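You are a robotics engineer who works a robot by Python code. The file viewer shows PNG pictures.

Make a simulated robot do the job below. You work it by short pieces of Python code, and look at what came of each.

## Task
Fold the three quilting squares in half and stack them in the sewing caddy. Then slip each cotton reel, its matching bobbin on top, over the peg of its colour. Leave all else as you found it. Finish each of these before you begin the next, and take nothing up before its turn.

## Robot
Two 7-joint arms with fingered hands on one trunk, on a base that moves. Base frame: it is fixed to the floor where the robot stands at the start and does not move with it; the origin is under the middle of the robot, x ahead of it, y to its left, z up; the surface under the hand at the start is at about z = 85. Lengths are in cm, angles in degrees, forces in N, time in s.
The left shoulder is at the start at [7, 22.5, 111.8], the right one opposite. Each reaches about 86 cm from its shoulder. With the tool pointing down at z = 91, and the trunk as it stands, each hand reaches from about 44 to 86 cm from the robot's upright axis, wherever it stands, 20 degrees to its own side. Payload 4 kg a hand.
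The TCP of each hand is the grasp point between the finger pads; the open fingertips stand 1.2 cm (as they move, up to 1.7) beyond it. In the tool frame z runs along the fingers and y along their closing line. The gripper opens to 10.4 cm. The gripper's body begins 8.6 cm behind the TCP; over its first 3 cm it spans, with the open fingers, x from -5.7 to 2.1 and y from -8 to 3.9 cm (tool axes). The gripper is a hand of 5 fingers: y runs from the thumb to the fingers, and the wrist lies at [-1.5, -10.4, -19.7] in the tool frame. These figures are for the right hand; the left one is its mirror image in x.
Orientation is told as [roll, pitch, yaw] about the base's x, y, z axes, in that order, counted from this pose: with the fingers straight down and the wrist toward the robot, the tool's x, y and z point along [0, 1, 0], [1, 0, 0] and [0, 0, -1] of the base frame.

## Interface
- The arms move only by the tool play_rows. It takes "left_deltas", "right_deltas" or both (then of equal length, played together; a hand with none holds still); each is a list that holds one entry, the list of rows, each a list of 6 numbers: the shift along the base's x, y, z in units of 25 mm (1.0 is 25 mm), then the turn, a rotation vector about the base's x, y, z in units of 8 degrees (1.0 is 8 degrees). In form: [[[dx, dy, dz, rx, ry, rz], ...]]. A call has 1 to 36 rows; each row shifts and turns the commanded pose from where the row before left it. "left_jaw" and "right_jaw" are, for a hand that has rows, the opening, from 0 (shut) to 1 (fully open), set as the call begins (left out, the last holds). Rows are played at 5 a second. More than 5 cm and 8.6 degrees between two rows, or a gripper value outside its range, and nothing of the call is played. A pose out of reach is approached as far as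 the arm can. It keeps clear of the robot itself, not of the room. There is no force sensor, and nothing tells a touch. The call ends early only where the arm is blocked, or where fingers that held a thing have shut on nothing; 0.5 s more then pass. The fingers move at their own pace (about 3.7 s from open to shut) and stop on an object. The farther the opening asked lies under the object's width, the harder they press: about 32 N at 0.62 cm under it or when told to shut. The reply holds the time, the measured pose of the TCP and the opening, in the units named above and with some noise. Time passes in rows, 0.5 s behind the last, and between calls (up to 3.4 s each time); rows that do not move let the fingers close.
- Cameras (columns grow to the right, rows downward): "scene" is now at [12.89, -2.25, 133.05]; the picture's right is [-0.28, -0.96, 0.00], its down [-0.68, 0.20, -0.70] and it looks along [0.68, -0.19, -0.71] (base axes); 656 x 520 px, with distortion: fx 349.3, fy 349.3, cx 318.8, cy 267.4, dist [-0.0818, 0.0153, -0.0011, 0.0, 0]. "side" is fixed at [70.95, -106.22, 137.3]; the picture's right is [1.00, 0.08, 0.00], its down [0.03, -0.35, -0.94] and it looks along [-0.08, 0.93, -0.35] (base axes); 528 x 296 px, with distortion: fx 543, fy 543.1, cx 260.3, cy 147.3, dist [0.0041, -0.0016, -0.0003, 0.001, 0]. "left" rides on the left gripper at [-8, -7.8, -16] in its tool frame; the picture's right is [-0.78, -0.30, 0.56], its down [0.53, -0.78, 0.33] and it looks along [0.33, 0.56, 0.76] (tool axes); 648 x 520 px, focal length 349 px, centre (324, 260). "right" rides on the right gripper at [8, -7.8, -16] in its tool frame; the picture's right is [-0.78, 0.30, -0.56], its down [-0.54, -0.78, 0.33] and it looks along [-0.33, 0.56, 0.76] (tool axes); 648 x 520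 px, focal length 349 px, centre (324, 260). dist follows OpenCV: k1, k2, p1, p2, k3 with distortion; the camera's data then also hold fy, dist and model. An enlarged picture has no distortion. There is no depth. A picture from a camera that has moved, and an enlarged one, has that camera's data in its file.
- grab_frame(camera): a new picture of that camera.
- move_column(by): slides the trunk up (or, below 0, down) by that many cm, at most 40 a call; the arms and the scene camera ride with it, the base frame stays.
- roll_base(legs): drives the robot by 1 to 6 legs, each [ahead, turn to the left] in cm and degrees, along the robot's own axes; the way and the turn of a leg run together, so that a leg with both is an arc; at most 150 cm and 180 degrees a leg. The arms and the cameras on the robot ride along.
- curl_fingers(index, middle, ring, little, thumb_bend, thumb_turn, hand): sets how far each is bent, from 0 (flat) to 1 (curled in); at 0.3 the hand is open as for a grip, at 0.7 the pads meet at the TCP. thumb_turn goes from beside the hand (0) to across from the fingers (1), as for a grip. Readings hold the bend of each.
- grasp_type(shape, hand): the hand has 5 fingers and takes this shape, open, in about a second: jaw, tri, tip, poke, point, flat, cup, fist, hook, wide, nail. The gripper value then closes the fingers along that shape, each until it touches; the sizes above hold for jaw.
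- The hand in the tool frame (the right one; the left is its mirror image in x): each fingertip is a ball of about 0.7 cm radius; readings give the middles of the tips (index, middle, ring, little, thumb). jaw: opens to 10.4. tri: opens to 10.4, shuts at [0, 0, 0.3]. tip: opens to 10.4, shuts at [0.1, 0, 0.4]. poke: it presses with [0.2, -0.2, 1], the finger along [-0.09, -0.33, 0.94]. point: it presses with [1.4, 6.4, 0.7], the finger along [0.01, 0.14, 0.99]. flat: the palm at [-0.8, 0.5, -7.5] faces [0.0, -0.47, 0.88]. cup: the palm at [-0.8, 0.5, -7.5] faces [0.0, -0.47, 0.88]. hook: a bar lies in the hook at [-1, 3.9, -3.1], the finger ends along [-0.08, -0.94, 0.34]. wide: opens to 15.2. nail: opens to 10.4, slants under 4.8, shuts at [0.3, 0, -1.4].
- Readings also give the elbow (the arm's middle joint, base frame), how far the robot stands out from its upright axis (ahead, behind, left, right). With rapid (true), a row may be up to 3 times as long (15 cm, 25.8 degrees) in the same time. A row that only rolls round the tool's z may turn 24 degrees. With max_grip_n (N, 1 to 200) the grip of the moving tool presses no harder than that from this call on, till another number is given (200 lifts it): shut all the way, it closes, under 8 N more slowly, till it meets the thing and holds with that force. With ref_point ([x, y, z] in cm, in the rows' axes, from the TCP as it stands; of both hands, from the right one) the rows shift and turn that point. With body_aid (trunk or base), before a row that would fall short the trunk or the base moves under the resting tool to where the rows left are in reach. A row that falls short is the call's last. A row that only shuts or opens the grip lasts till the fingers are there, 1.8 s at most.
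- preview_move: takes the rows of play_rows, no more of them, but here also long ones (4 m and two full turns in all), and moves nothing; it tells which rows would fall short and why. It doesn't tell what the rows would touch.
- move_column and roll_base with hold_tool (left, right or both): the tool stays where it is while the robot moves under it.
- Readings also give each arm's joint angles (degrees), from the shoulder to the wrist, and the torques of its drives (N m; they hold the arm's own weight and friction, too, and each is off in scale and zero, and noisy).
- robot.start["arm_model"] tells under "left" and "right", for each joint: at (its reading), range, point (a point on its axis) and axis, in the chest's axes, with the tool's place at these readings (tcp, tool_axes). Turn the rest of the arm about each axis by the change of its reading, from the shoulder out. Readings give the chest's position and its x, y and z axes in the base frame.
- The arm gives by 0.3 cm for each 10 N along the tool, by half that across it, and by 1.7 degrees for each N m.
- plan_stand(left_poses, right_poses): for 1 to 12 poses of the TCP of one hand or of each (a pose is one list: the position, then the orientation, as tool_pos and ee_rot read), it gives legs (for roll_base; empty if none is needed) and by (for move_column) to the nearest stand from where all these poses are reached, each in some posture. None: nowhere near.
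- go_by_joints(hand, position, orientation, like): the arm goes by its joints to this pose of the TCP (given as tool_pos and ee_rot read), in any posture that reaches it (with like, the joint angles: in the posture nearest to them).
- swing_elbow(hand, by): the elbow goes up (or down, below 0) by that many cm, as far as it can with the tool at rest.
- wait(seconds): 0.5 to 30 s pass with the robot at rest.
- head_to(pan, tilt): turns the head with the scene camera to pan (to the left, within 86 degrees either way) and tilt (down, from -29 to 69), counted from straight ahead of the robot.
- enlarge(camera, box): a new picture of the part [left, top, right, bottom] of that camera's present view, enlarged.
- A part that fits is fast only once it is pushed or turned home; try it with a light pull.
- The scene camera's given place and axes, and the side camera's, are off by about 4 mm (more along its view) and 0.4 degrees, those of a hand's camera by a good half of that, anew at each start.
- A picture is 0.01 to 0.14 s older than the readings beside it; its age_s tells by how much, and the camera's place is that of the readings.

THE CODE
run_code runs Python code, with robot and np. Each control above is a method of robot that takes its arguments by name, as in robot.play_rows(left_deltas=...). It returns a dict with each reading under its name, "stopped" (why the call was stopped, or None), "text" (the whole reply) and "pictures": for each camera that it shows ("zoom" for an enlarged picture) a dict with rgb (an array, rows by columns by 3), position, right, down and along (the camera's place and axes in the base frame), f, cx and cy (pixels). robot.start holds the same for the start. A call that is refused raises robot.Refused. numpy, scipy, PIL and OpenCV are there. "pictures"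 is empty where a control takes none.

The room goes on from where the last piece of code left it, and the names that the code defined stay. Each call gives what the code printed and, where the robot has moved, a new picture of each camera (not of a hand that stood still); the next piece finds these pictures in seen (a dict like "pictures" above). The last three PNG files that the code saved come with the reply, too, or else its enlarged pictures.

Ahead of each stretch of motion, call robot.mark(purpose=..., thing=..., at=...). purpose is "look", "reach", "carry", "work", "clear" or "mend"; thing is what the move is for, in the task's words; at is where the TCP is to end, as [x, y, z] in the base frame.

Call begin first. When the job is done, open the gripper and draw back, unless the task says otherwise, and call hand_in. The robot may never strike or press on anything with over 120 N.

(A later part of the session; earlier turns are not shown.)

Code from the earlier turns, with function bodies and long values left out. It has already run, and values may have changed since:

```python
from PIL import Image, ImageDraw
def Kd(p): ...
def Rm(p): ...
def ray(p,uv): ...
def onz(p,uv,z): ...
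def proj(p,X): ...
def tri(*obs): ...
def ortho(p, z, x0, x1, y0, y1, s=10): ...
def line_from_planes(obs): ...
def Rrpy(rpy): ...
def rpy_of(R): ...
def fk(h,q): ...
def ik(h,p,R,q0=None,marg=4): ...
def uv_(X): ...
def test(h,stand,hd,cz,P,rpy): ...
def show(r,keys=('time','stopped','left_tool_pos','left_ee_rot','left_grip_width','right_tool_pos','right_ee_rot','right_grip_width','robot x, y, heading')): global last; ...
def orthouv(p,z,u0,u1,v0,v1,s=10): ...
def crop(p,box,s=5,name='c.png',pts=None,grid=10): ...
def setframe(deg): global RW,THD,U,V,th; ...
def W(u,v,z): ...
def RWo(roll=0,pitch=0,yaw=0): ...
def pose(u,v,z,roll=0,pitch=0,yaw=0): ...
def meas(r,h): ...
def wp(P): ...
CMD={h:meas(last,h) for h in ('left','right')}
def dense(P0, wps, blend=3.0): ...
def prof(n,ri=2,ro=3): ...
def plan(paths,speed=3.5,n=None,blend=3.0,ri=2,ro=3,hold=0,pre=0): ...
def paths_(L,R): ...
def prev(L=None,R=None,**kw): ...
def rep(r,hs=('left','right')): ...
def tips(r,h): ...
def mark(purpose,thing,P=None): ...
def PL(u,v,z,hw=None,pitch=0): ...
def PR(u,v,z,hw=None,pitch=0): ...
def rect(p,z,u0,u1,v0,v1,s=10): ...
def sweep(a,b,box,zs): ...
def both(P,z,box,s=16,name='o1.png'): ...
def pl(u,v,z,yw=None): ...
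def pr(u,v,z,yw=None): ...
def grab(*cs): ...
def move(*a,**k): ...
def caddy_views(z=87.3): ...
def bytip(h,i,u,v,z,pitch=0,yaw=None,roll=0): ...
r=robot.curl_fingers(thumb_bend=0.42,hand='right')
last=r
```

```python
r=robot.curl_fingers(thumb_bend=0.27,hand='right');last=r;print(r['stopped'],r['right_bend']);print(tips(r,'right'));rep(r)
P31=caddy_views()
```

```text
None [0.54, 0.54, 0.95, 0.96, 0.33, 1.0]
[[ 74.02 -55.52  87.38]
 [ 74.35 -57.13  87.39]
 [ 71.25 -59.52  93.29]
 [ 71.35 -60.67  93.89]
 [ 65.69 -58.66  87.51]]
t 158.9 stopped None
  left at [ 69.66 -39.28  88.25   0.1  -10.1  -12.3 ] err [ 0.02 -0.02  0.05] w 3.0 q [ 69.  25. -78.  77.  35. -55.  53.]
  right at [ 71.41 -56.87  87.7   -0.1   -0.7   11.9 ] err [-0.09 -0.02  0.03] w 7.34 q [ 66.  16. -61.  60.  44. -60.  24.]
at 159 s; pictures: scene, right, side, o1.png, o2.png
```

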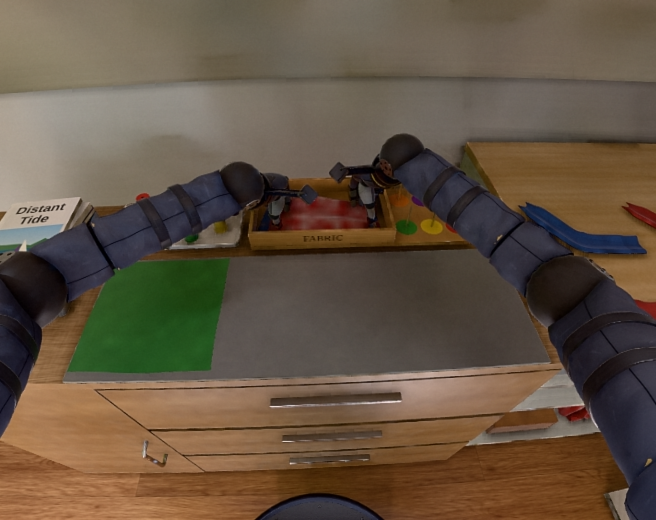

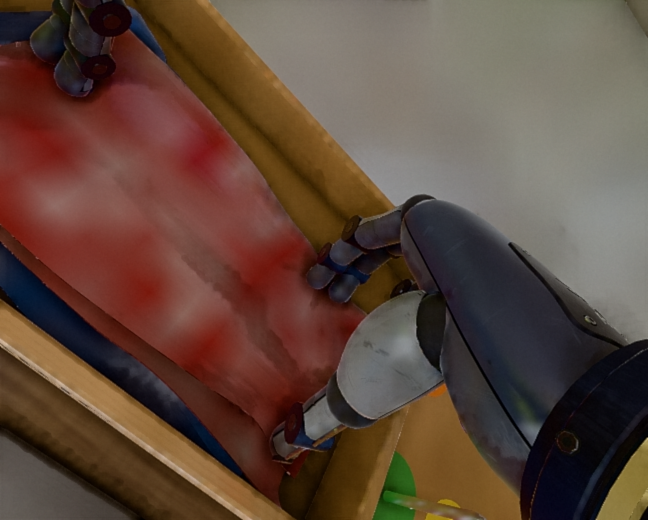

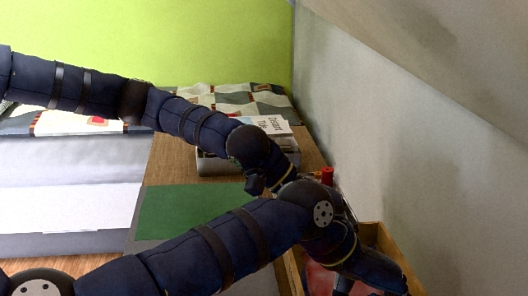

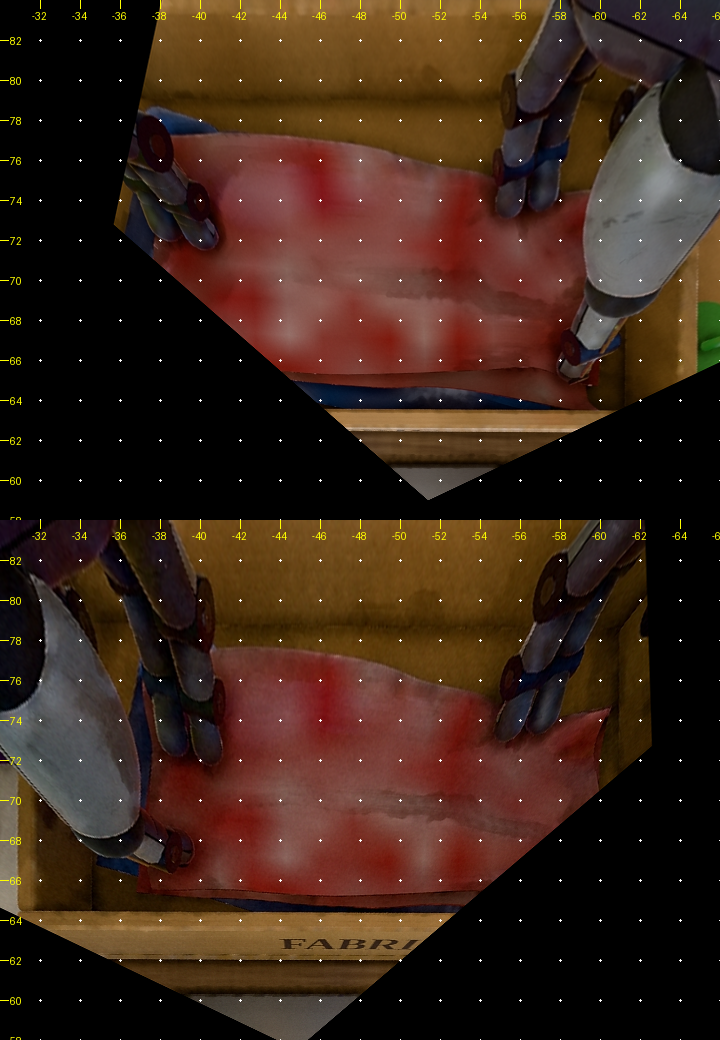

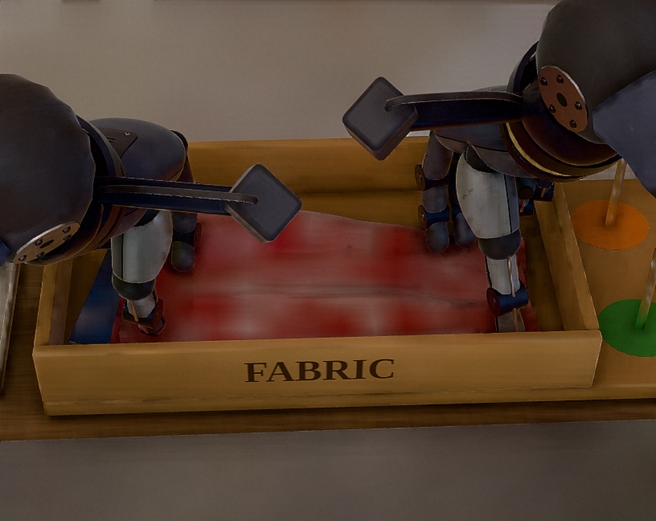

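```python
p,R=CMD['right']
r=move(None,[(p+W(0.1,0,-0.12),R),(p+W(2.0,0,-0.12),R)],n=4,blend=0.1,ri=1,ro=1)
mark('clear','red quilting square',PR(69,-48,97))
pL,RL=CMD['left'];p,R=CMD['right']
r=move([(pL+W(0,0,3),RL),PL(68.5,-47.8,96)],[(p+W(0,0,3),R),PR(68.5,-47.8,96)],speed=2,ri=3)
P32=caddy_views()
```

```text
t 160.0 stopped None
  right at [ 73.4  -56.84  87.65  -0.1   -0.9   11.9 ] err [-0.09  0.01  0.1 ] w 7.37 q [ 68.  13. -60.  51.  45. -58.  20.]
t 162.3 stopped None
  left at [ 68.56 -38.32  96.02  -0.2    0.   -12.3 ] err [ 0.06 -0.07  0.02] w 2.97 q [ 79.  24. -75.  75.  53. -69.  42.]
  right at [ 68.47 -57.37  96.     0.    -0.2   11.9 ] err [-0.03 -0.02  0.  ] w 7.48 q [ 70.  22. -59.  73.  48. -72.  29.]
at 162 s; pictures: scene, right, left, side, o1.png, o2.png
```

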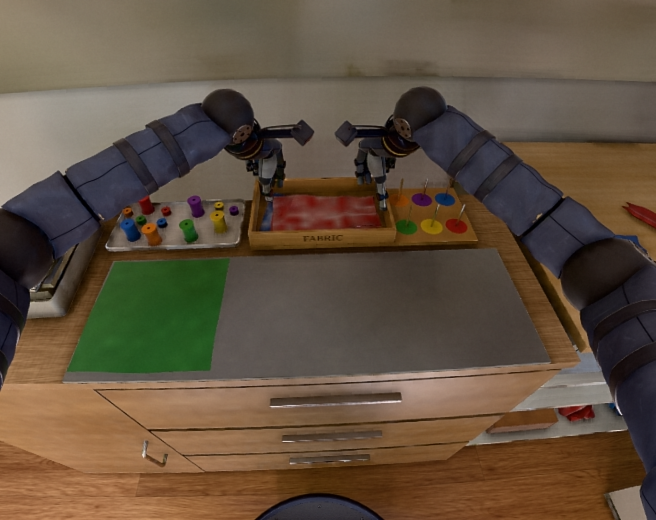

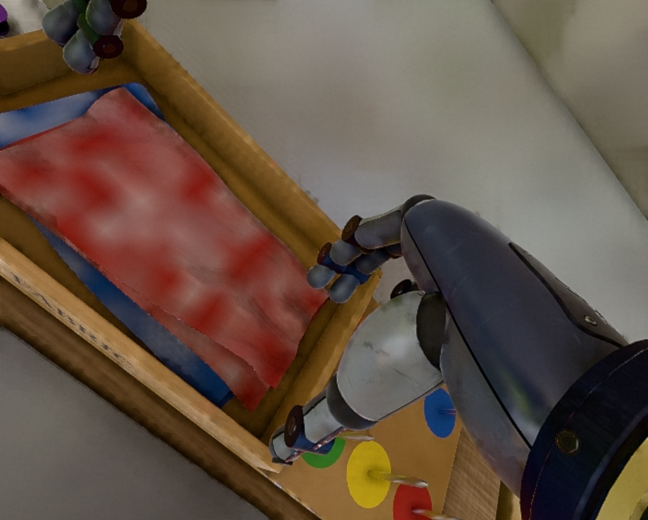

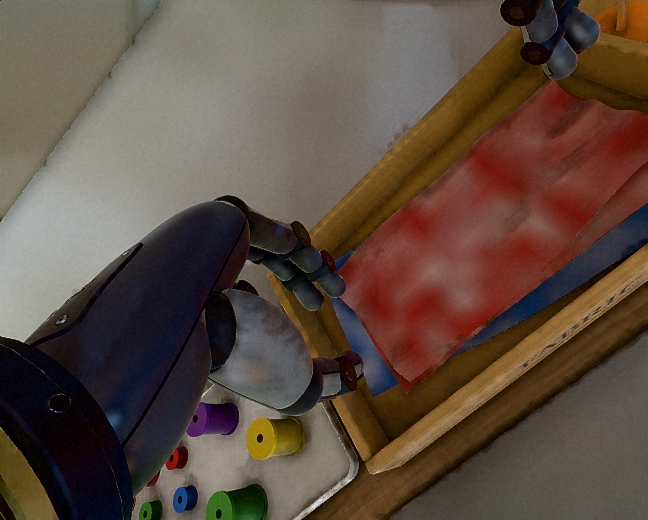

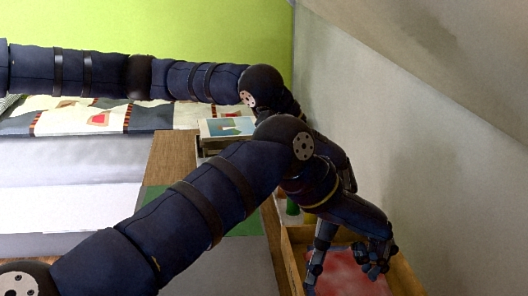

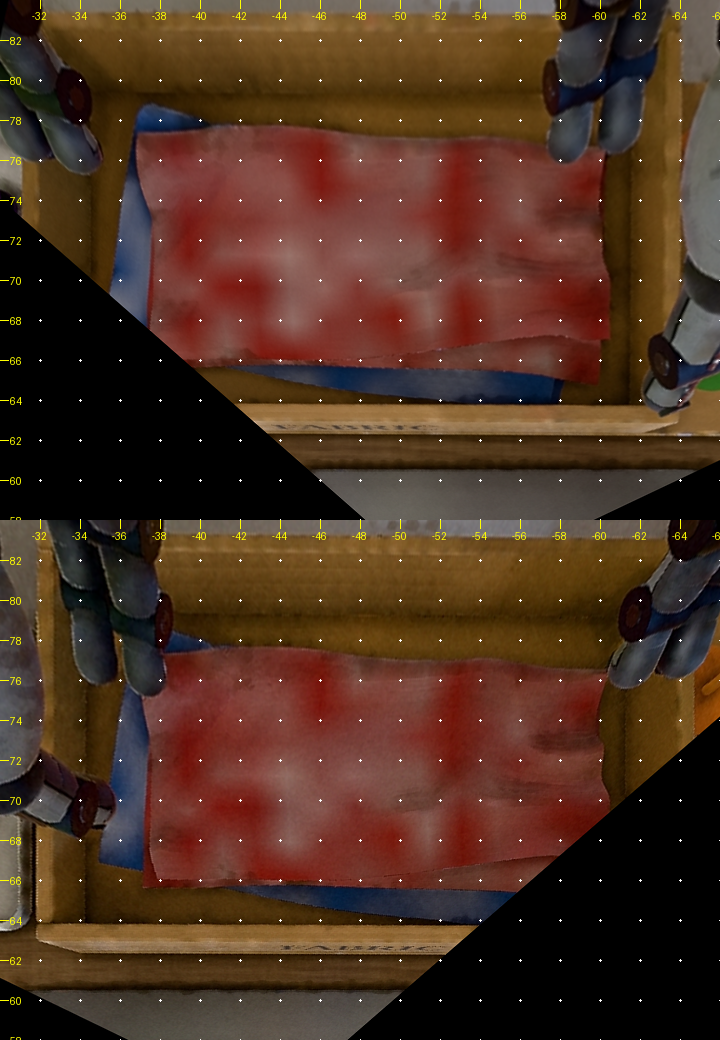

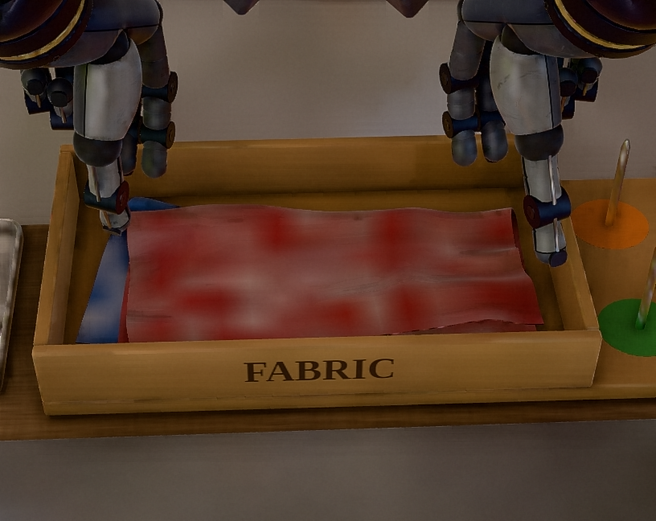

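```python
HW=9.3;YW=13
mark('reach','green quilting square',PR(48.15,-16.4,86.8))
path=[(57,-40,98),(48.5,-18,96),(48.15,-16.4,93),(48.15,-16.4,89)]
L=[PL(*p) for p in path];R=[PR(*p) for p in path]
rr=robot.preview_move(**{h+'_deltas':[v] for h,v in plan(paths_(L,R),speed=3.8)[0].items()});print(rr['text'][:100])
if rr['text'].startswith('every row'):
    r=move(L,R,speed=3.8,ro=4,lj=0.48,rj=0.48,blend=5)
    for h in ('left','right'): print(r[h+'_shape'],r[h+'_fingertips'])
    P33=grab('left','right','scene');both(P33,85.8,(30,64,-33,2));orthouv(P33['scene'],85.8,30,64,-33,2,16).save('o2.png')
```

```text
every row is in reach
left fingertips at the last pose, as now bent (base frame): [[50.8, 0.8, 88.6]
t 165.8 stopped None
  left at [ 48.22  -7.12  89.03   0.1    0.   -13.2 ] err [ 0.07 -0.02  0.03] w 4.7 q [ 59.  87. -75. 115.  65. -42.  27.]
  right at [ 48.12 -25.71  88.97   0.1    0.1   12.8 ] err [-0.03 -0.01 -0.03] w 5.05 q [ 73. -10. -89.  82.  37. -83.  79.]
tri [[-0.83, 3.22, 0.42], [0.89, 3.24, 0.36], [2.49, -0.67, -5.45], [3.72, -0.74, -6.21], [0.02, -3.23, 0.29]]
tri [[0.82, 3.28, 0.42], [-0.88, 3.22, 0.38], [-2.57, -0.63, -5.59], [-3.71, -0.76, -6.19], [-0.01, -3.3, 0.28]]
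at 166 s; pictures: scene, right, left, side, o1.png, o2.png
```

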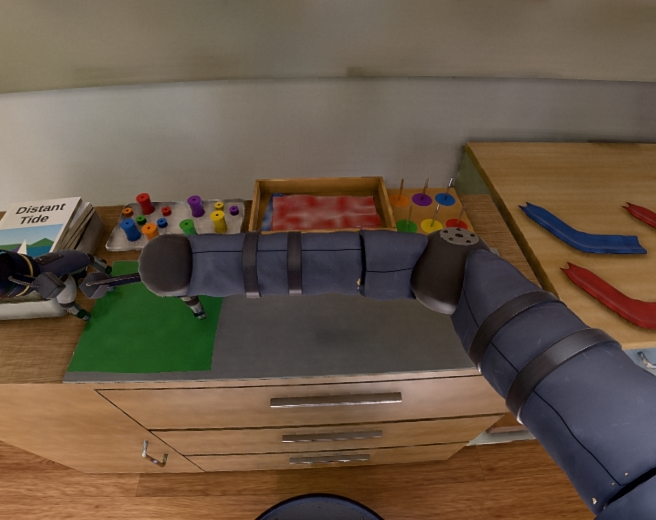

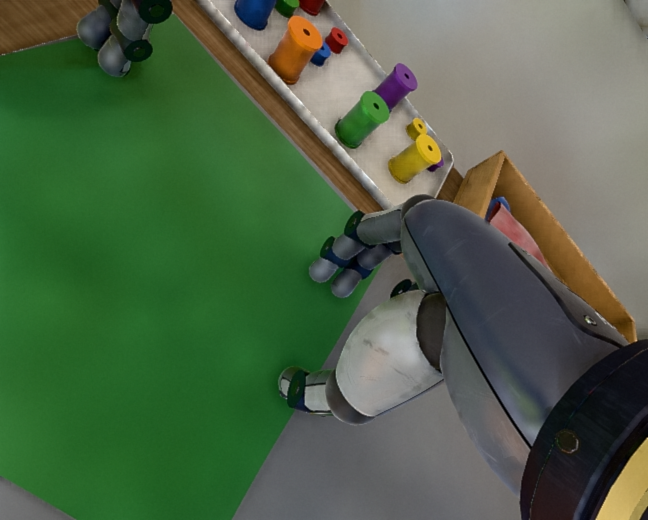

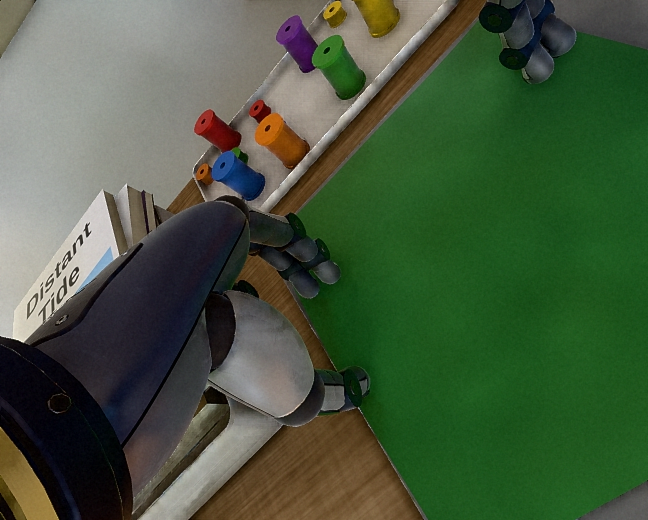

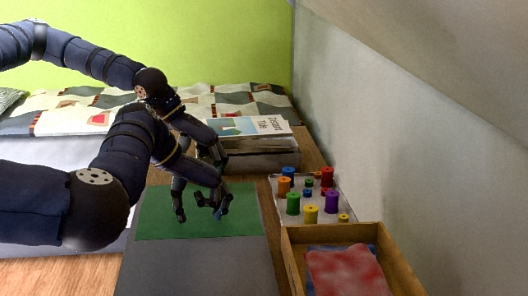

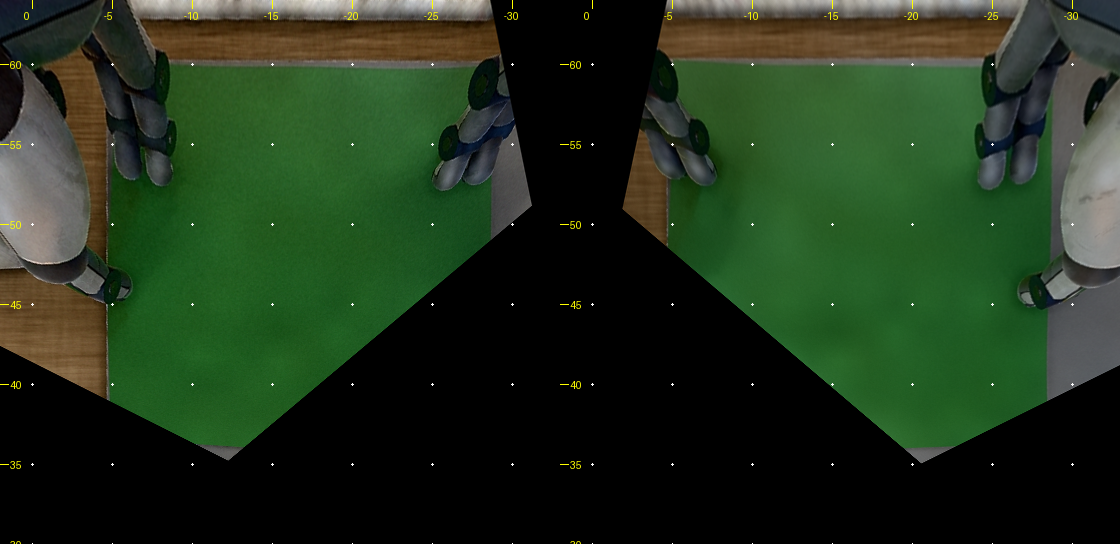

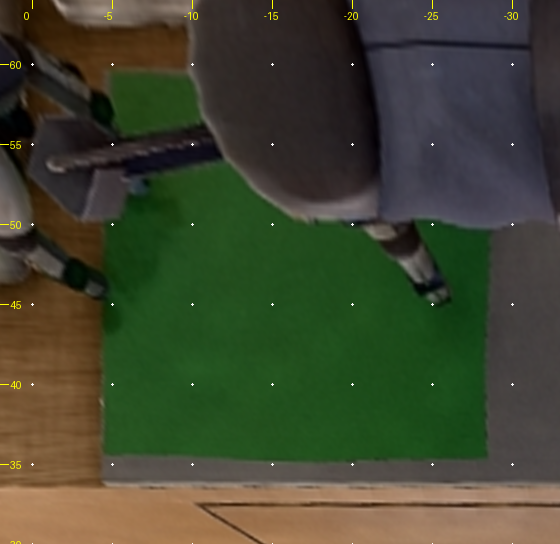

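```python
r=move(PL(48.2,-16.65,86.75),PR(48.1,-16.65,86.75),n=4,ri=0,ro=3)
mark('work','green quilting square',PR(48.1,-16.65,100))
r=move(PL(48.2,-16.65,86.8),PR(48.1,-16.65,86.8),n=1,hold=9,lj=0,rj=0,grip=15)
for h in ('left','right'): print(r[h+'_fingertips'],r[h+'_bend'])
P34=grab('left','right','scene');both(P34,85.8,(30,64,-33,2))
r=move(PL(48.2,-16.65,89.5),PR(48.1,-16.65,89.5),n=4,ri=2,ro=0)
for h in ('left','right'): print(r[h+'_fingertips'],r[h+'_bend'])
P35=grab('left','right','scene');both(P35,85.8,(30,64,-33,2),name='o2.png')
```

```text
t 167.1 stopped None
  left at [ 48.19  -7.34  86.9    0.2   -0.1  -13.2 ] err [-0.01  0.01  0.15] w 4.72 q [ 57.  86. -76. 114.  61. -39.  30.]
  right at [ 48.03 -25.91  87.02   0.3    0.1   12.8 ] err [-0.07  0.04  0.27] w 5.05 q [ 71. -10. -91.  82.  35. -81.  79.]
t 172.0 stopped None
  left at [ 48.18  -7.38  86.87   0.2   -0.1  -13.2 ] err [-0.02 -0.03  0.07] w 0.0 q [ 57.  86. -76. 114.  61. -39.  30.]
  right at [ 47.89 -25.86  87.01   0.2   -0.    12.9 ] err [-0.21  0.09  0.21] w 0.0 q [ 71. -10. -91.  82.  35. -82.  79.]
[[-1.0, -0.36, 0.18], [1.09, -0.48, 0.11], [2.47, -0.48, -6.58], [3.65, -0.47, -7.02], [0.0, 0.51, -0.1]] [0.72, 0.73, 1.0, 1.0, 0.72, 1.0]
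[[0.88, 0.14, 0.33], [-0.98, 0.3, 0.36], [-2.43, -0.71, -5.8], [-3.54, -0.75, -6.36], [-0.1, -0.11, 0.32]] [0.7, 0.71, 0.97, 0.98, 0.7, 1.0]
t 173.3 stopped None
  left at [ 48.22  -7.34  89.56   0.2   -0.1  -13.2 ] err [0.02 0.01 0.06] w 0.0 q [ 59.  87. -74. 116.  65. -43.  27.]
  right at [ 48.03 -25.95  89.48   0.2    0.1   12.8 ] err [-0.07  0.   -0.02] w 0.0 q [ 73. -10. -88.  83.  37. -84.  78.]
[[-1.0, -0.36, 0.18], [1.05, -0.51, 0.01], [2.47, -0.48, -6.58], [3.65, -0.47, -7.02], [0.0, 0.51, -0.1]] [0.72, 0.74, 1.0, 1.0, 0.72, 1.0]
[[0.88, 0.14, 0.33], [-0.88, 0.27, 0.4], [-2.5, -0.7, -5.76], [-3.57, -0.79, -6.39], [0.02, -0.57, 0.31]] [0.7, 0.71, 0.97, 0.98, 0.7, 1.0]
at 173 s; pictures: scene, right, left, side, o1.png, o2.png
```

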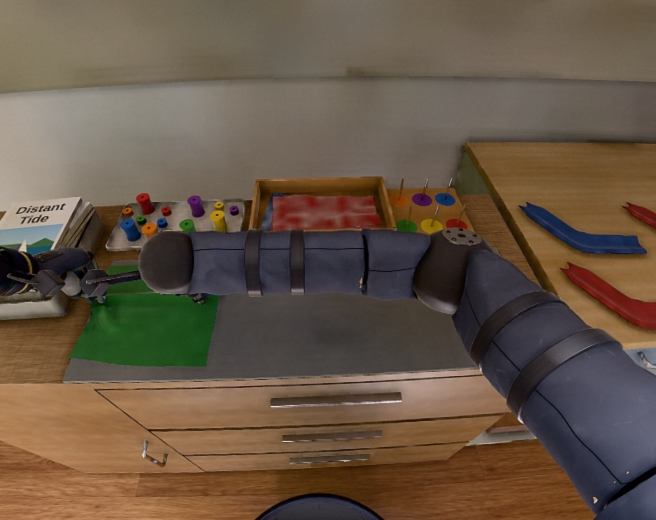

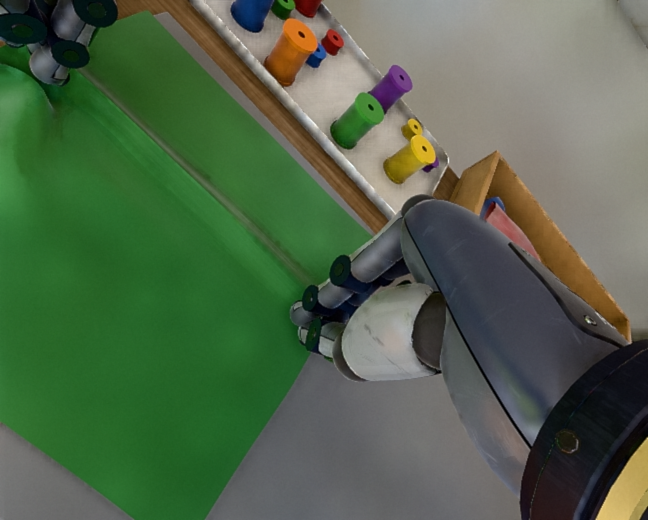

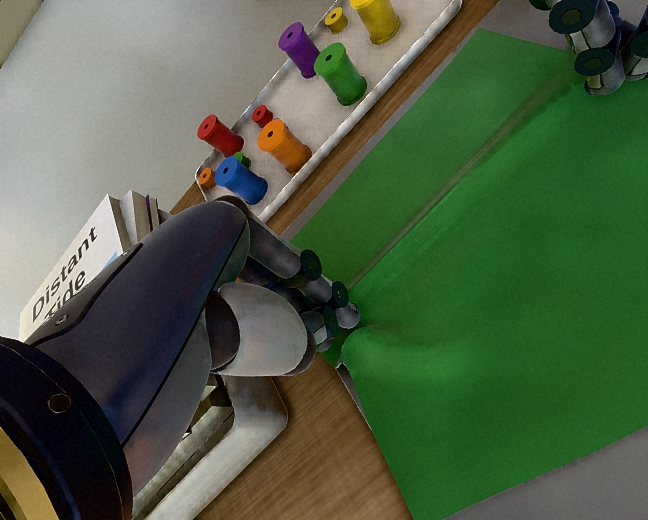

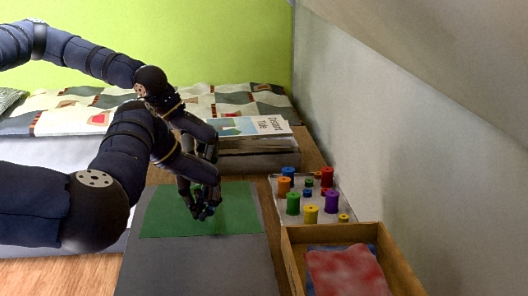

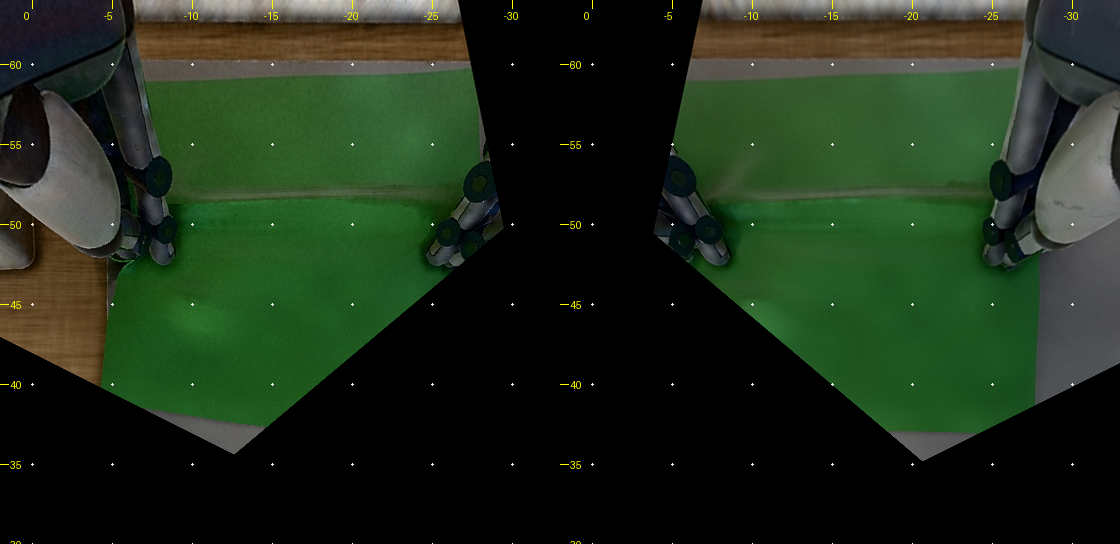

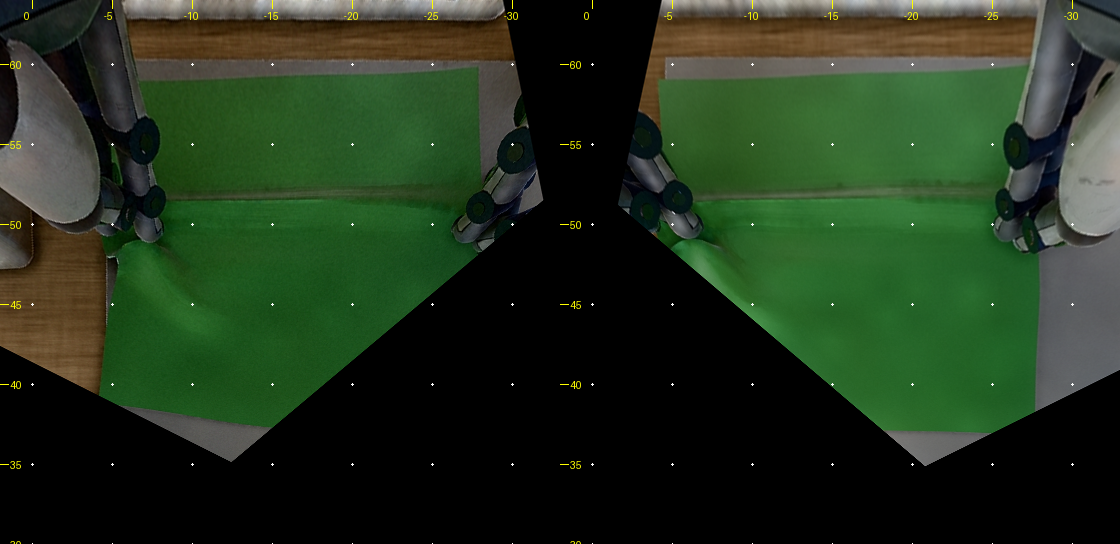

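```python
mark('mend','green quilting square',pr(39.8,-25.4,86.8,11))
L=[pl(48.0,-7.3,90.6,13),pl(41.3,-7.0,90.4,17),pl(41.3,-7.0,88.5,17)];R=[pr(48,-25.9,90.3,13),pr(39.8,-25.4,90.3,11),pr(39.8,-25.4,88.5,11)]
rr=robot.preview_move(**{h+'_deltas':[v] for h,v in plan(paths_(L,R),speed=2)[0].items()});print(rr['text'][:100])
if rr['text'].startswith('every row'):
    r=move(L,R,n=8,pre=2,blend=1.2,lj=0.45,rj=0.45)
    print(tips(r,'left'),tips(r,'right'))
    P36=grab('left','right','scene');both(P36,85.8,(30,64,-33,2))
```

```text
every row is in reach
left fingertips at the last pose, as now bent (base frame): [[42.0, -0.4, 88.3
t 177.0 stopped None
  left at [ 41.41  -6.99  88.54  -0.2   -0.2  -17.  ] err [0.11 0.01 0.04] w 4.56 q [ 55.  98. -78. 125.  65. -34.  25.]
  right at [ 39.73 -25.36  88.52  -0.1   -0.1   11.1 ] err [-0.07  0.04  0.02] w 4.43 q [ 71. -12. -92.  94.  34. -94.  90.]
[[44.13 -8.77 88.15]
 [44.52 -6.98 88.17]
 [41.42 -4.42 94.07]
 [41.67 -3.29 94.74]
 [38.39 -6.08 88.13]] [[ 42.51 -23.91  88.09]
 [ 42.85 -25.67  88.11]
 [ 39.51 -27.91  93.98]
 [ 39.66 -29.21  94.64]
 [ 36.65 -25.96  88.27]]
at 177 s; pictures: scene, right, left, side, o1.png
```

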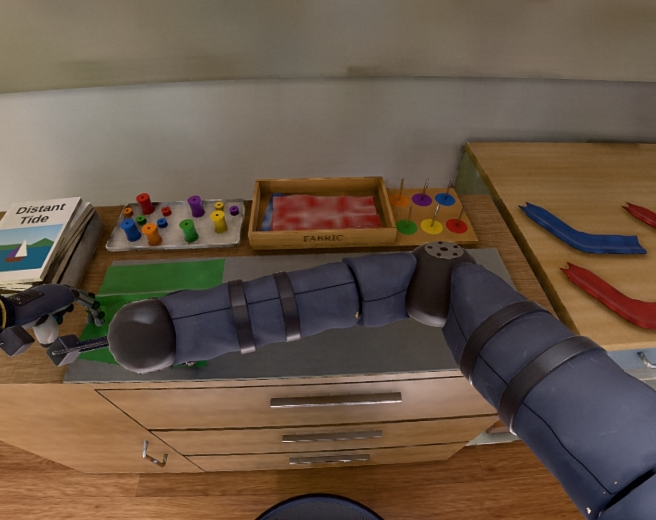

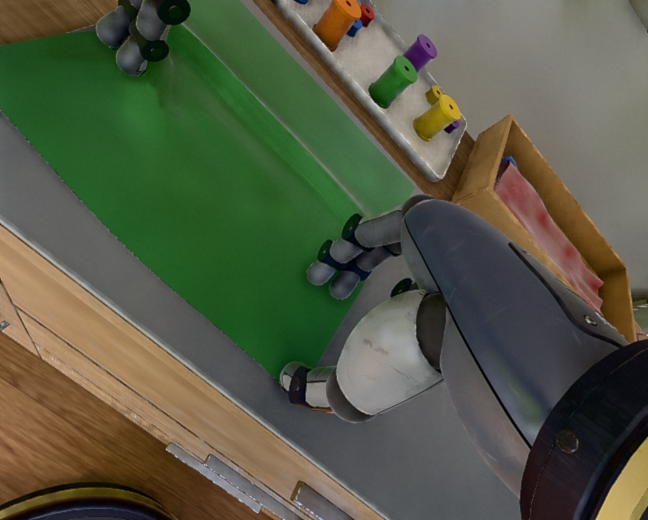

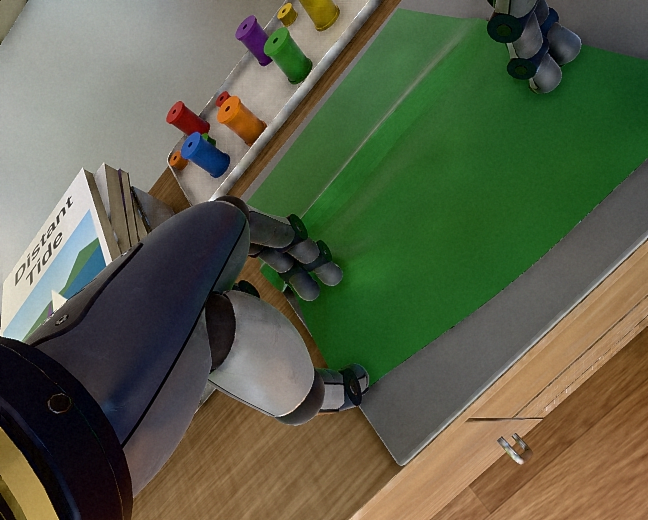

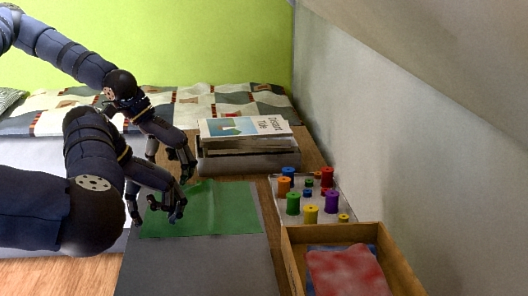

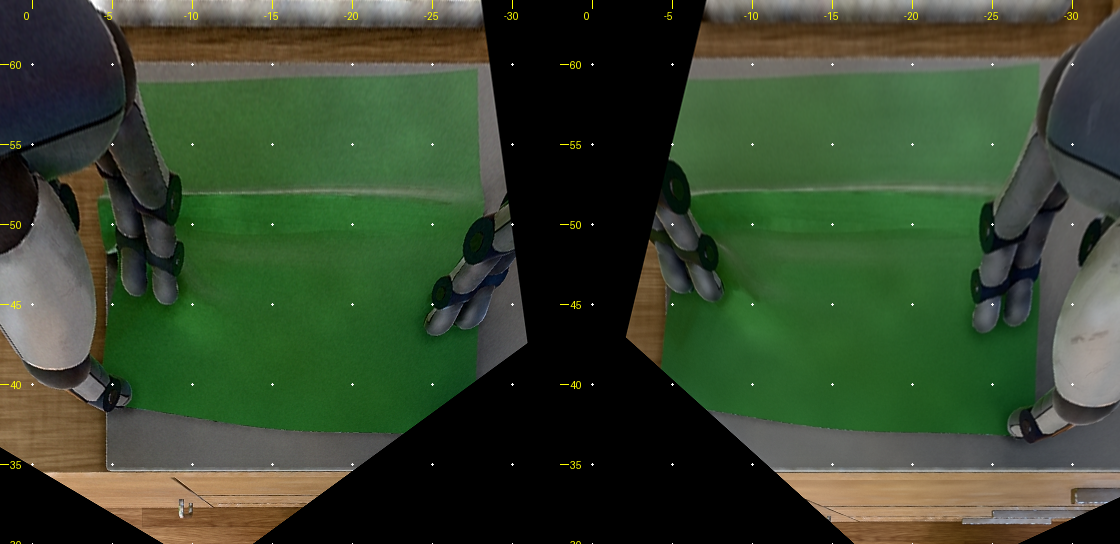

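```python
a=(pose(41.5,-7.1,86.72,0,0.7,-17),pose(40.0,-25.3,86.8,0,0.7,11))
r=move(*a,n=3,ri=0,ro=2)
mark('work','green quilting square',pr(42,-25.3,92,11))
r=move(*a,n=1,hold=8,lj=0,rj=0,grip=15)
for h in ('left','right'): print(r[h+'_fingertips'],r[h+'_bend'])
P37=grab('left','right','scene');both(P37,85.8,(30,64,-33,2))
r=move([pl(41.5,-7.1,89,17),pl(42.3,-7.0,91,17)],[pr(40,-25.3,89,11),pr(41,-25.4,91,11)],speed=1.2,ri=3,ro=1)
for h in ('left','right'): print(r[h+'_fingertips'],r[h+'_bend'])
```

```text
t 178.3 stopped None
  left at [ 41.53  -7.11  86.92   0.1    0.5  -16.9 ] err [ 0.03 -0.01  0.2 ] w 4.62 q [ 54.  96. -79. 124.  61. -33.  28.]
  right at [ 39.95 -25.27  87.    -0.3    0.5   11.1 ] err [-0.05  0.03  0.2 ] w 4.64 q [ 69. -12. -93.  92.  34. -93.  90.]
t 182.1 stopped stopped in row 2 (left hand): the held thing left the tool; the commanded pose is now the measured one
  left at [ 41.66  -7.15  87.03   0.1    0.6  -16.9 ] err [ 0.16 -0.05  0.31] w 0.0 q [ 54.  96. -79. 124.  62. -33.  27.]
  right at [ 40.14 -25.36  87.1   -0.3    0.5   11.  ] err [ 0.14 -0.06  0.3 ] w 0.0 q [ 70. -12. -93.  92.  34. -93.  90.]
time: 182.1
left_tool_pos: [42.27, 0.49, 87.03]
left_ee_rot: [0.1, 0.6, -6.5]
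left_grip_width: 0.0
left_shape: tri
left_bend: [0.64, 0.73, 0.95, 0.96, 0.7, 1.0]
left_fingertips: [[-1.05, 0.99, 0.58], [0.91, -0.27, 0.37], [2.44, -0.72, -5.54], [3.59, -0.81, -6.22], [-0.29, 0.08, 0.39]]
left_joint angles: [53.8, 96.4, -78.6, 124.0, 61.7, -33.4, 27.3]
left_joint torques: [4.34, 6.63, 4.82, 0.6, -0.05, 0.19, 0.09]
left_elbow: [5.1, 12.1, 119.1]
right_tool_pos: [44.06, -17.7, 87.1]
right_ee_rot: [-0.3, 0.5, 21.4]
right_grip_width: 0.0
right_shape: tri
right_bend: [0.67, 0.63, 0.95, 0.96, 0.32, 1.0]
right_fingertips: [[0.91, 0.56, 0.45], [-0.86, 1.59, 0.41], [-2.47, -0.69, -5.46], [-3.66, -0.77, -6.22], [-0.17, -0.11, 0.3]]
right_joint angles: [69.6, -12.2, -93.2, 92.5, 33.6, -92.8, 89.7]
right_joint torques: [7.71, -5.58, 6.5, 3.41, -0.08, 0.43, -0.15]
right_elbow: [45.3, -52.0, 106.5]
left joints allow a turn about the tool's z of: [0.0, -140.0]
right joints allow a turn about the tool's z of: [20.0, -140.0]
trunk travel left (down, up): [-67.2, 26.8]
robot x, y, heading: [7.14, -43.53, 7.7]
stands out: [46.0, 27.0, 62.0, 31.0]
chest position: [7.0, -43.67, 117.72]
chest axes: [[0.9905, 0.1377, -0.0001], [-0.1377, 0.9905, 0.0003], [0.0001, -0.0002, 1.0]]
head pan, tilt: [-0.1, 49.9]
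stopped in row 2 (left hand): the held thing left the tool; the commanded pose is now the measured one
[[-1.05, 0.99, 0.58], [0.91, -0.27, 0.37], [2.44, -0.72, -5.54], [3.59, -0.81, -6.22], [-0.29, 0.08, 0.39]] [0.64, 0.73, 0.95, 0.96, 0.7, 1.0]
[[0.91, 0.56, 0.45], [-0.86, 1.59, 0.41], [-2.47, -0.69, -5.46], [-3.66, -0.77, -6.22], [-0.17, -0.11, 0.3]] [0.67, 0.63, 0.95, 0.96, 0.32, 1.0]
t 184.3 stopped None
  left at [ 42.31  -6.95  90.88   0.1    0.3  -16.9 ] err [ 0.01  0.05 -0.12] w 0.0 q [ 56.  98. -73. 125.  70. -38.  22.]
  right at [ 40.93 -25.25  90.9    0.     0.1   11.1 ] err [-0.07  0.15 -0.1 ] w 0.0 q [ 72. -12. -89.  94.  36. -95.  88.]
[[-1.01, 0.38, 0.42], [0.96, -0.32, -0.06], [2.49, -0.58, -5.79], [3.67, -0.72, -6.42], [-0.12, -0.22, 0.2]] [0.67, 0.73, 0.97, 0.98, 0.72, 1.0]
[[0.89, -0.06, 0.32], [-0.87, 1.05, 0.47], [-2.49, -0.62, -6.27], [-3.64, -0.68, -6.82], [-0.22, -0.02, 0.11]] [0.71, 0.68, 1.0, 1.0, 0.7, 1.0]
at 184 s; pictures: scene, right, left, side, o1.png
```

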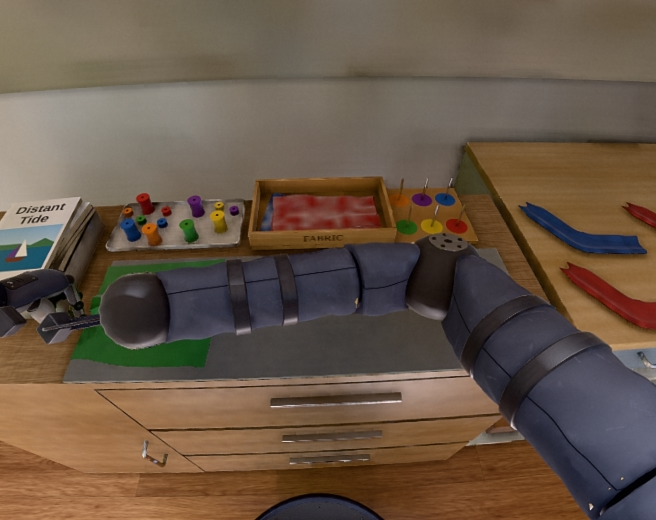

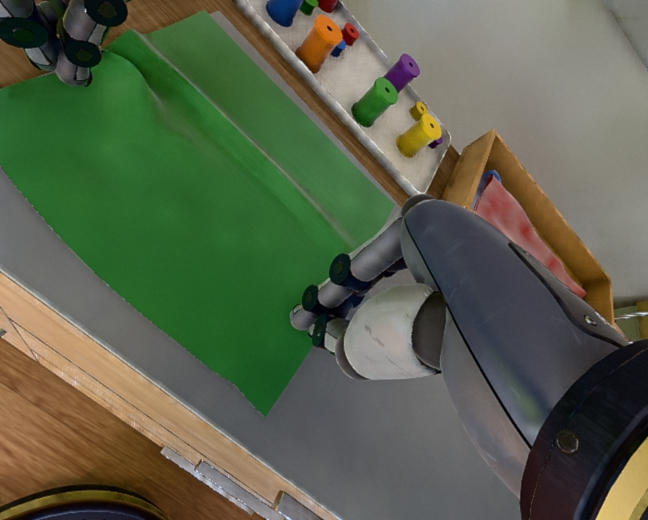

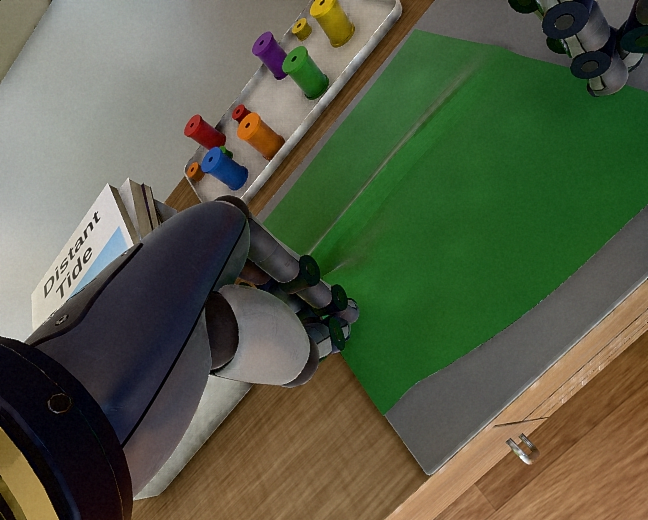

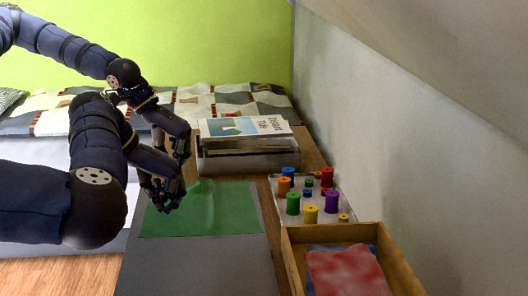

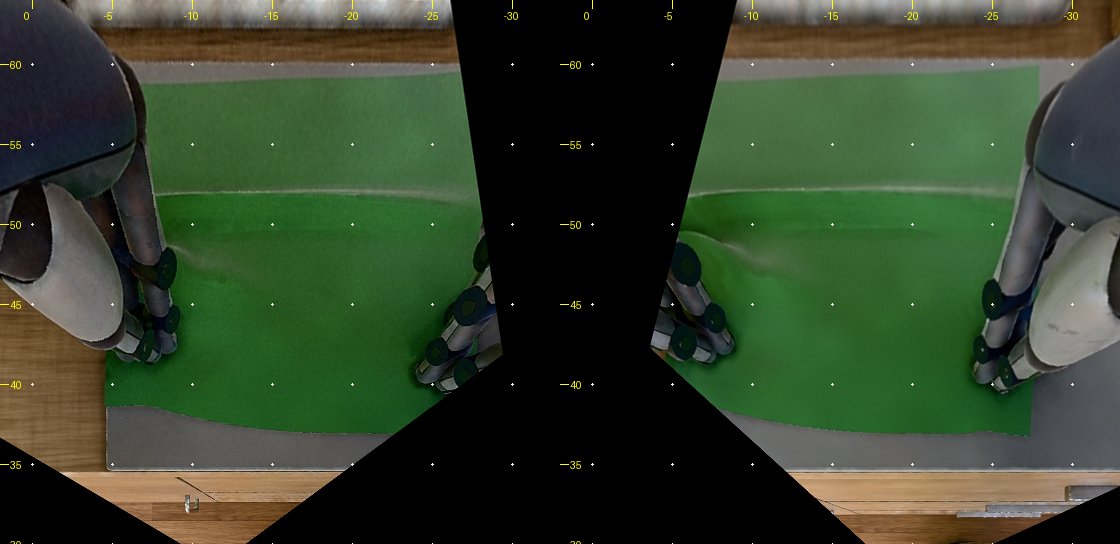

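```python
mark('work','green quilting square',pr(44.5,-25.3,86.8,11))
r=move([pl(41.0,-7.0,89,17),pl(41.0,-7.0,86.76,17)],[pr(39.5,-25.3,89,11),pr(39.5,-25.3,86.84,11)],n=6,ri=1,ro=3,lj=0.2,rj=0.2)
r=move(pl(44.6,-7.0,86.76,17),pr(44.2,-25.3,86.84,11),speed=0.9)
P38=grab('left','right','scene','side');both(P38,85.8,(30,64,-33,2))
z=robot.enlarge(camera='side',box=[130,160,280,250])['pictures']['zoom'];Image.fromarray(z['rgb']).save('o2.png')
```

```text
t 186.0 stopped None
  left at [ 40.94  -7.01  86.9    0.2    0.2  -17.  ] err [-0.06 -0.01  0.14] w 2.16 q [ 52.  98. -79. 125.  60. -32.  28.]
  right at [ 39.26 -25.21  87.     0.1    0.1   11.2 ] err [-0.24  0.09  0.16] w 2.13 q [ 69. -12. -94.  94.  33. -93.  91.]
t 187.6 stopped stopped in row 3 (right hand): the held thing left the tool; the commanded pose is now the measured one
  left at [ 41.62  -7.05  86.87   0.2    0.5  -16.9 ] err [-2.98 -0.05  0.11] w 2.19 q [ 52.  96. -78. 124.  61. -33.  28.]
  right at [ 40.33 -25.1   87.03   0.1    0.1   11.  ] err [-3.87  0.2   0.19] w 2.35 q [ 69. -12. -93.  92.  33. -92.  90.]
time: 187.6
left_tool_pos: [42.21, 0.58, 86.87]
left_ee_rot: [0.2, 0.5, -6.5]
left_grip_width: 2.19
left_shape: tri
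left_bend: [0.63, 0.63, 0.95, 0.96, 0.62, 1.0]
left_fingertips: [[-0.83, 1.72, 0.27], [0.81, 1.7, 0.32], [2.49, -0.7, -5.6], [3.56, -0.79, -6.17], [-0.09, -1.52, 0.28]]
left_joint angles: [52.5, 96.4, -77.9, 123.9, 61.0, -32.9, 27.7]
left_joint torques: [4.85, 7.04, 5.74, 0.06, -0.2, 0.6, 0.11]
left_elbow: [5.2, 12.1, 119.2]
right_tool_pos: [44.2, -17.41, 87.03]
right_ee_rot: [0.1, 0.1, 21.4]
right_grip_width: 2.35
right_shape: tri
right_bend: [0.6, 0.62, 0.95, 0.96, 0.61, 1.0]
right_fingertips: [[0.89, 1.86, 0.42], [-0.81, 1.67, 0.37], [-2.49, -0.72, -5.5], [-3.61, -0.86, -6.17], [-0.05, -2.01, 0.34]]
right_joint angles: [69.2, -12.2, -93.2, 92.1, 32.9, -92.2, 89.7]
right_joint torques: [8.88, -4.56, 6.81, 2.54, -0.43, -0.08, -0.22]
right_elbow: [45.2, -52.0, 106.4]
left joints allow a turn about the tool's z of: [0.0, -140.0]
right joints allow a turn about the tool's z of: [20.0, -140.0]
trunk travel left (down, up): [-67.3, 26.7]
robot x, y, heading: [7.14, -43.53, 7.7]
stands out: [47.0, 27.0, 62.0, 31.0]
chest position: [6.97, -43.62, 117.78]
chest axes: [[0.9905, 0.1376, 0.0002], [-0.1376, 0.9905, -0.0003], [-0.0002, 0.0002, 1.0]]
head pan, tilt: [-0.1, 49.9]
stopped in row 3 (right hand): the held thing left the tool; the commanded pose is now the measured one
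at 188 s; pictures: scene, right, left, side, o1.png, o2.png
```

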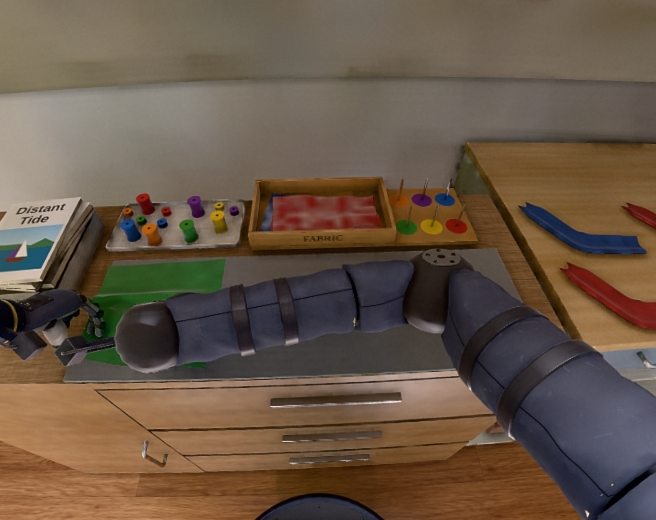

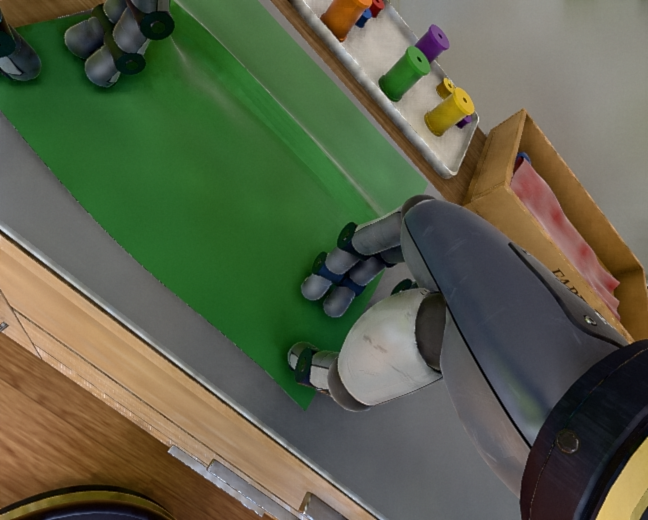

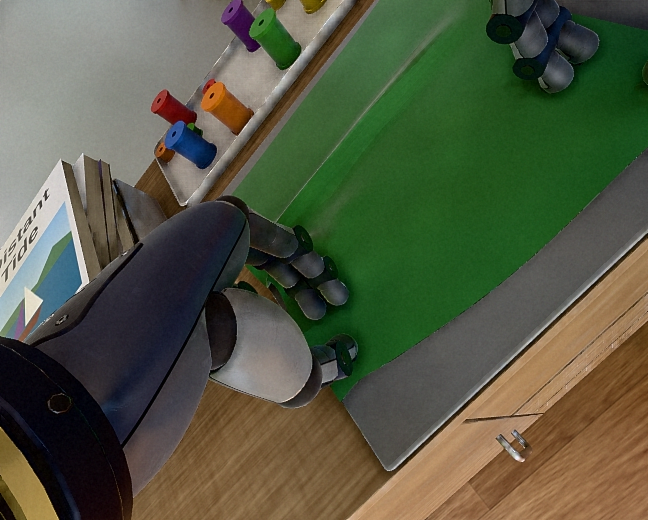

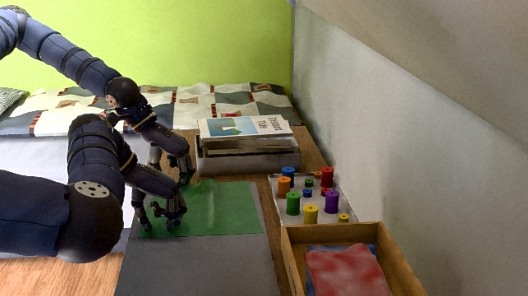

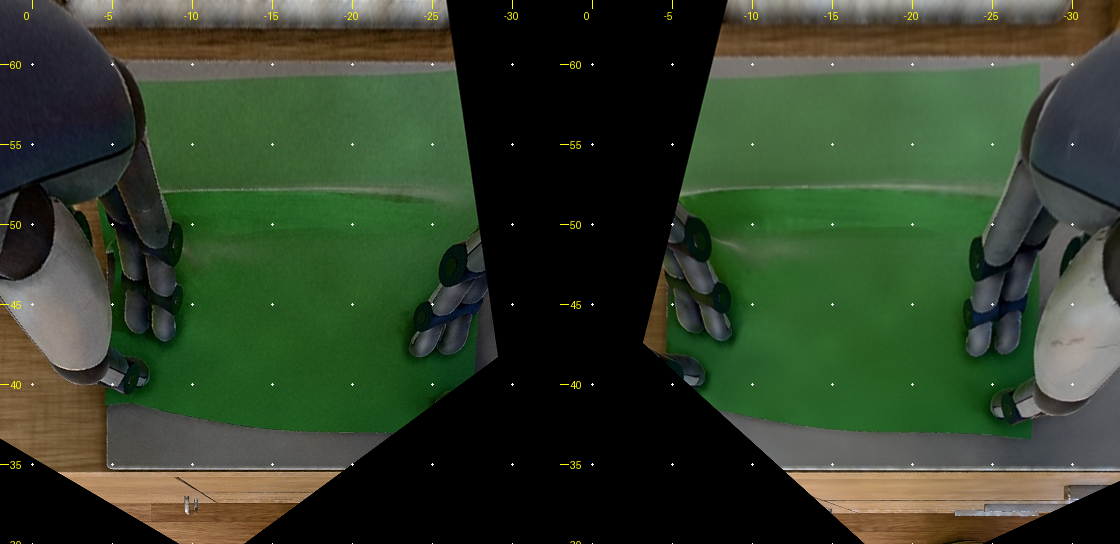

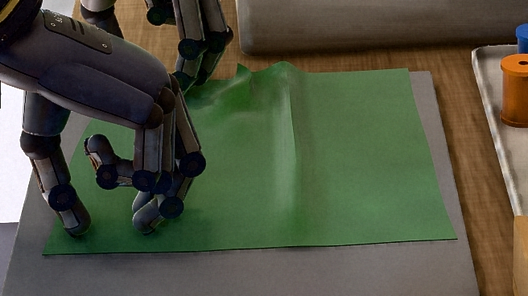

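```python
r=move([pl(41.7,-7.0,86.72,17),pl(44.8,-7.0,86.72,17)],[pr(40.4,-25.2,86.8,11),pr(44.2,-25.3,86.8,11)],speed=0.7,blend=0.1)
P38=grab('left','right','scene','side');both(P38,85.8,(30,64,-33,2))
z=robot.enlarge(camera='side',box=[130,160,280,250])['pictures']['zoom'];Image.fromarray(z['rgb']).save('o2.png')
```

```text
t 189.9 stopped None
  left at [ 44.66  -7.04  86.89   0.     0.1  -16.9 ] err [-0.14 -0.04  0.17] w 1.97 q [ 53.  92. -76. 119.  64. -35.  24.]
  right at [ 43.93 -25.26  87.     0.2    0.2   11.2 ] err [-0.27  0.04  0.2 ] w 1.78 q [ 70. -11. -92.  87.  34. -87.  85.]
at 190 s; pictures: scene, right, left, side, o1.png, o2.png
```

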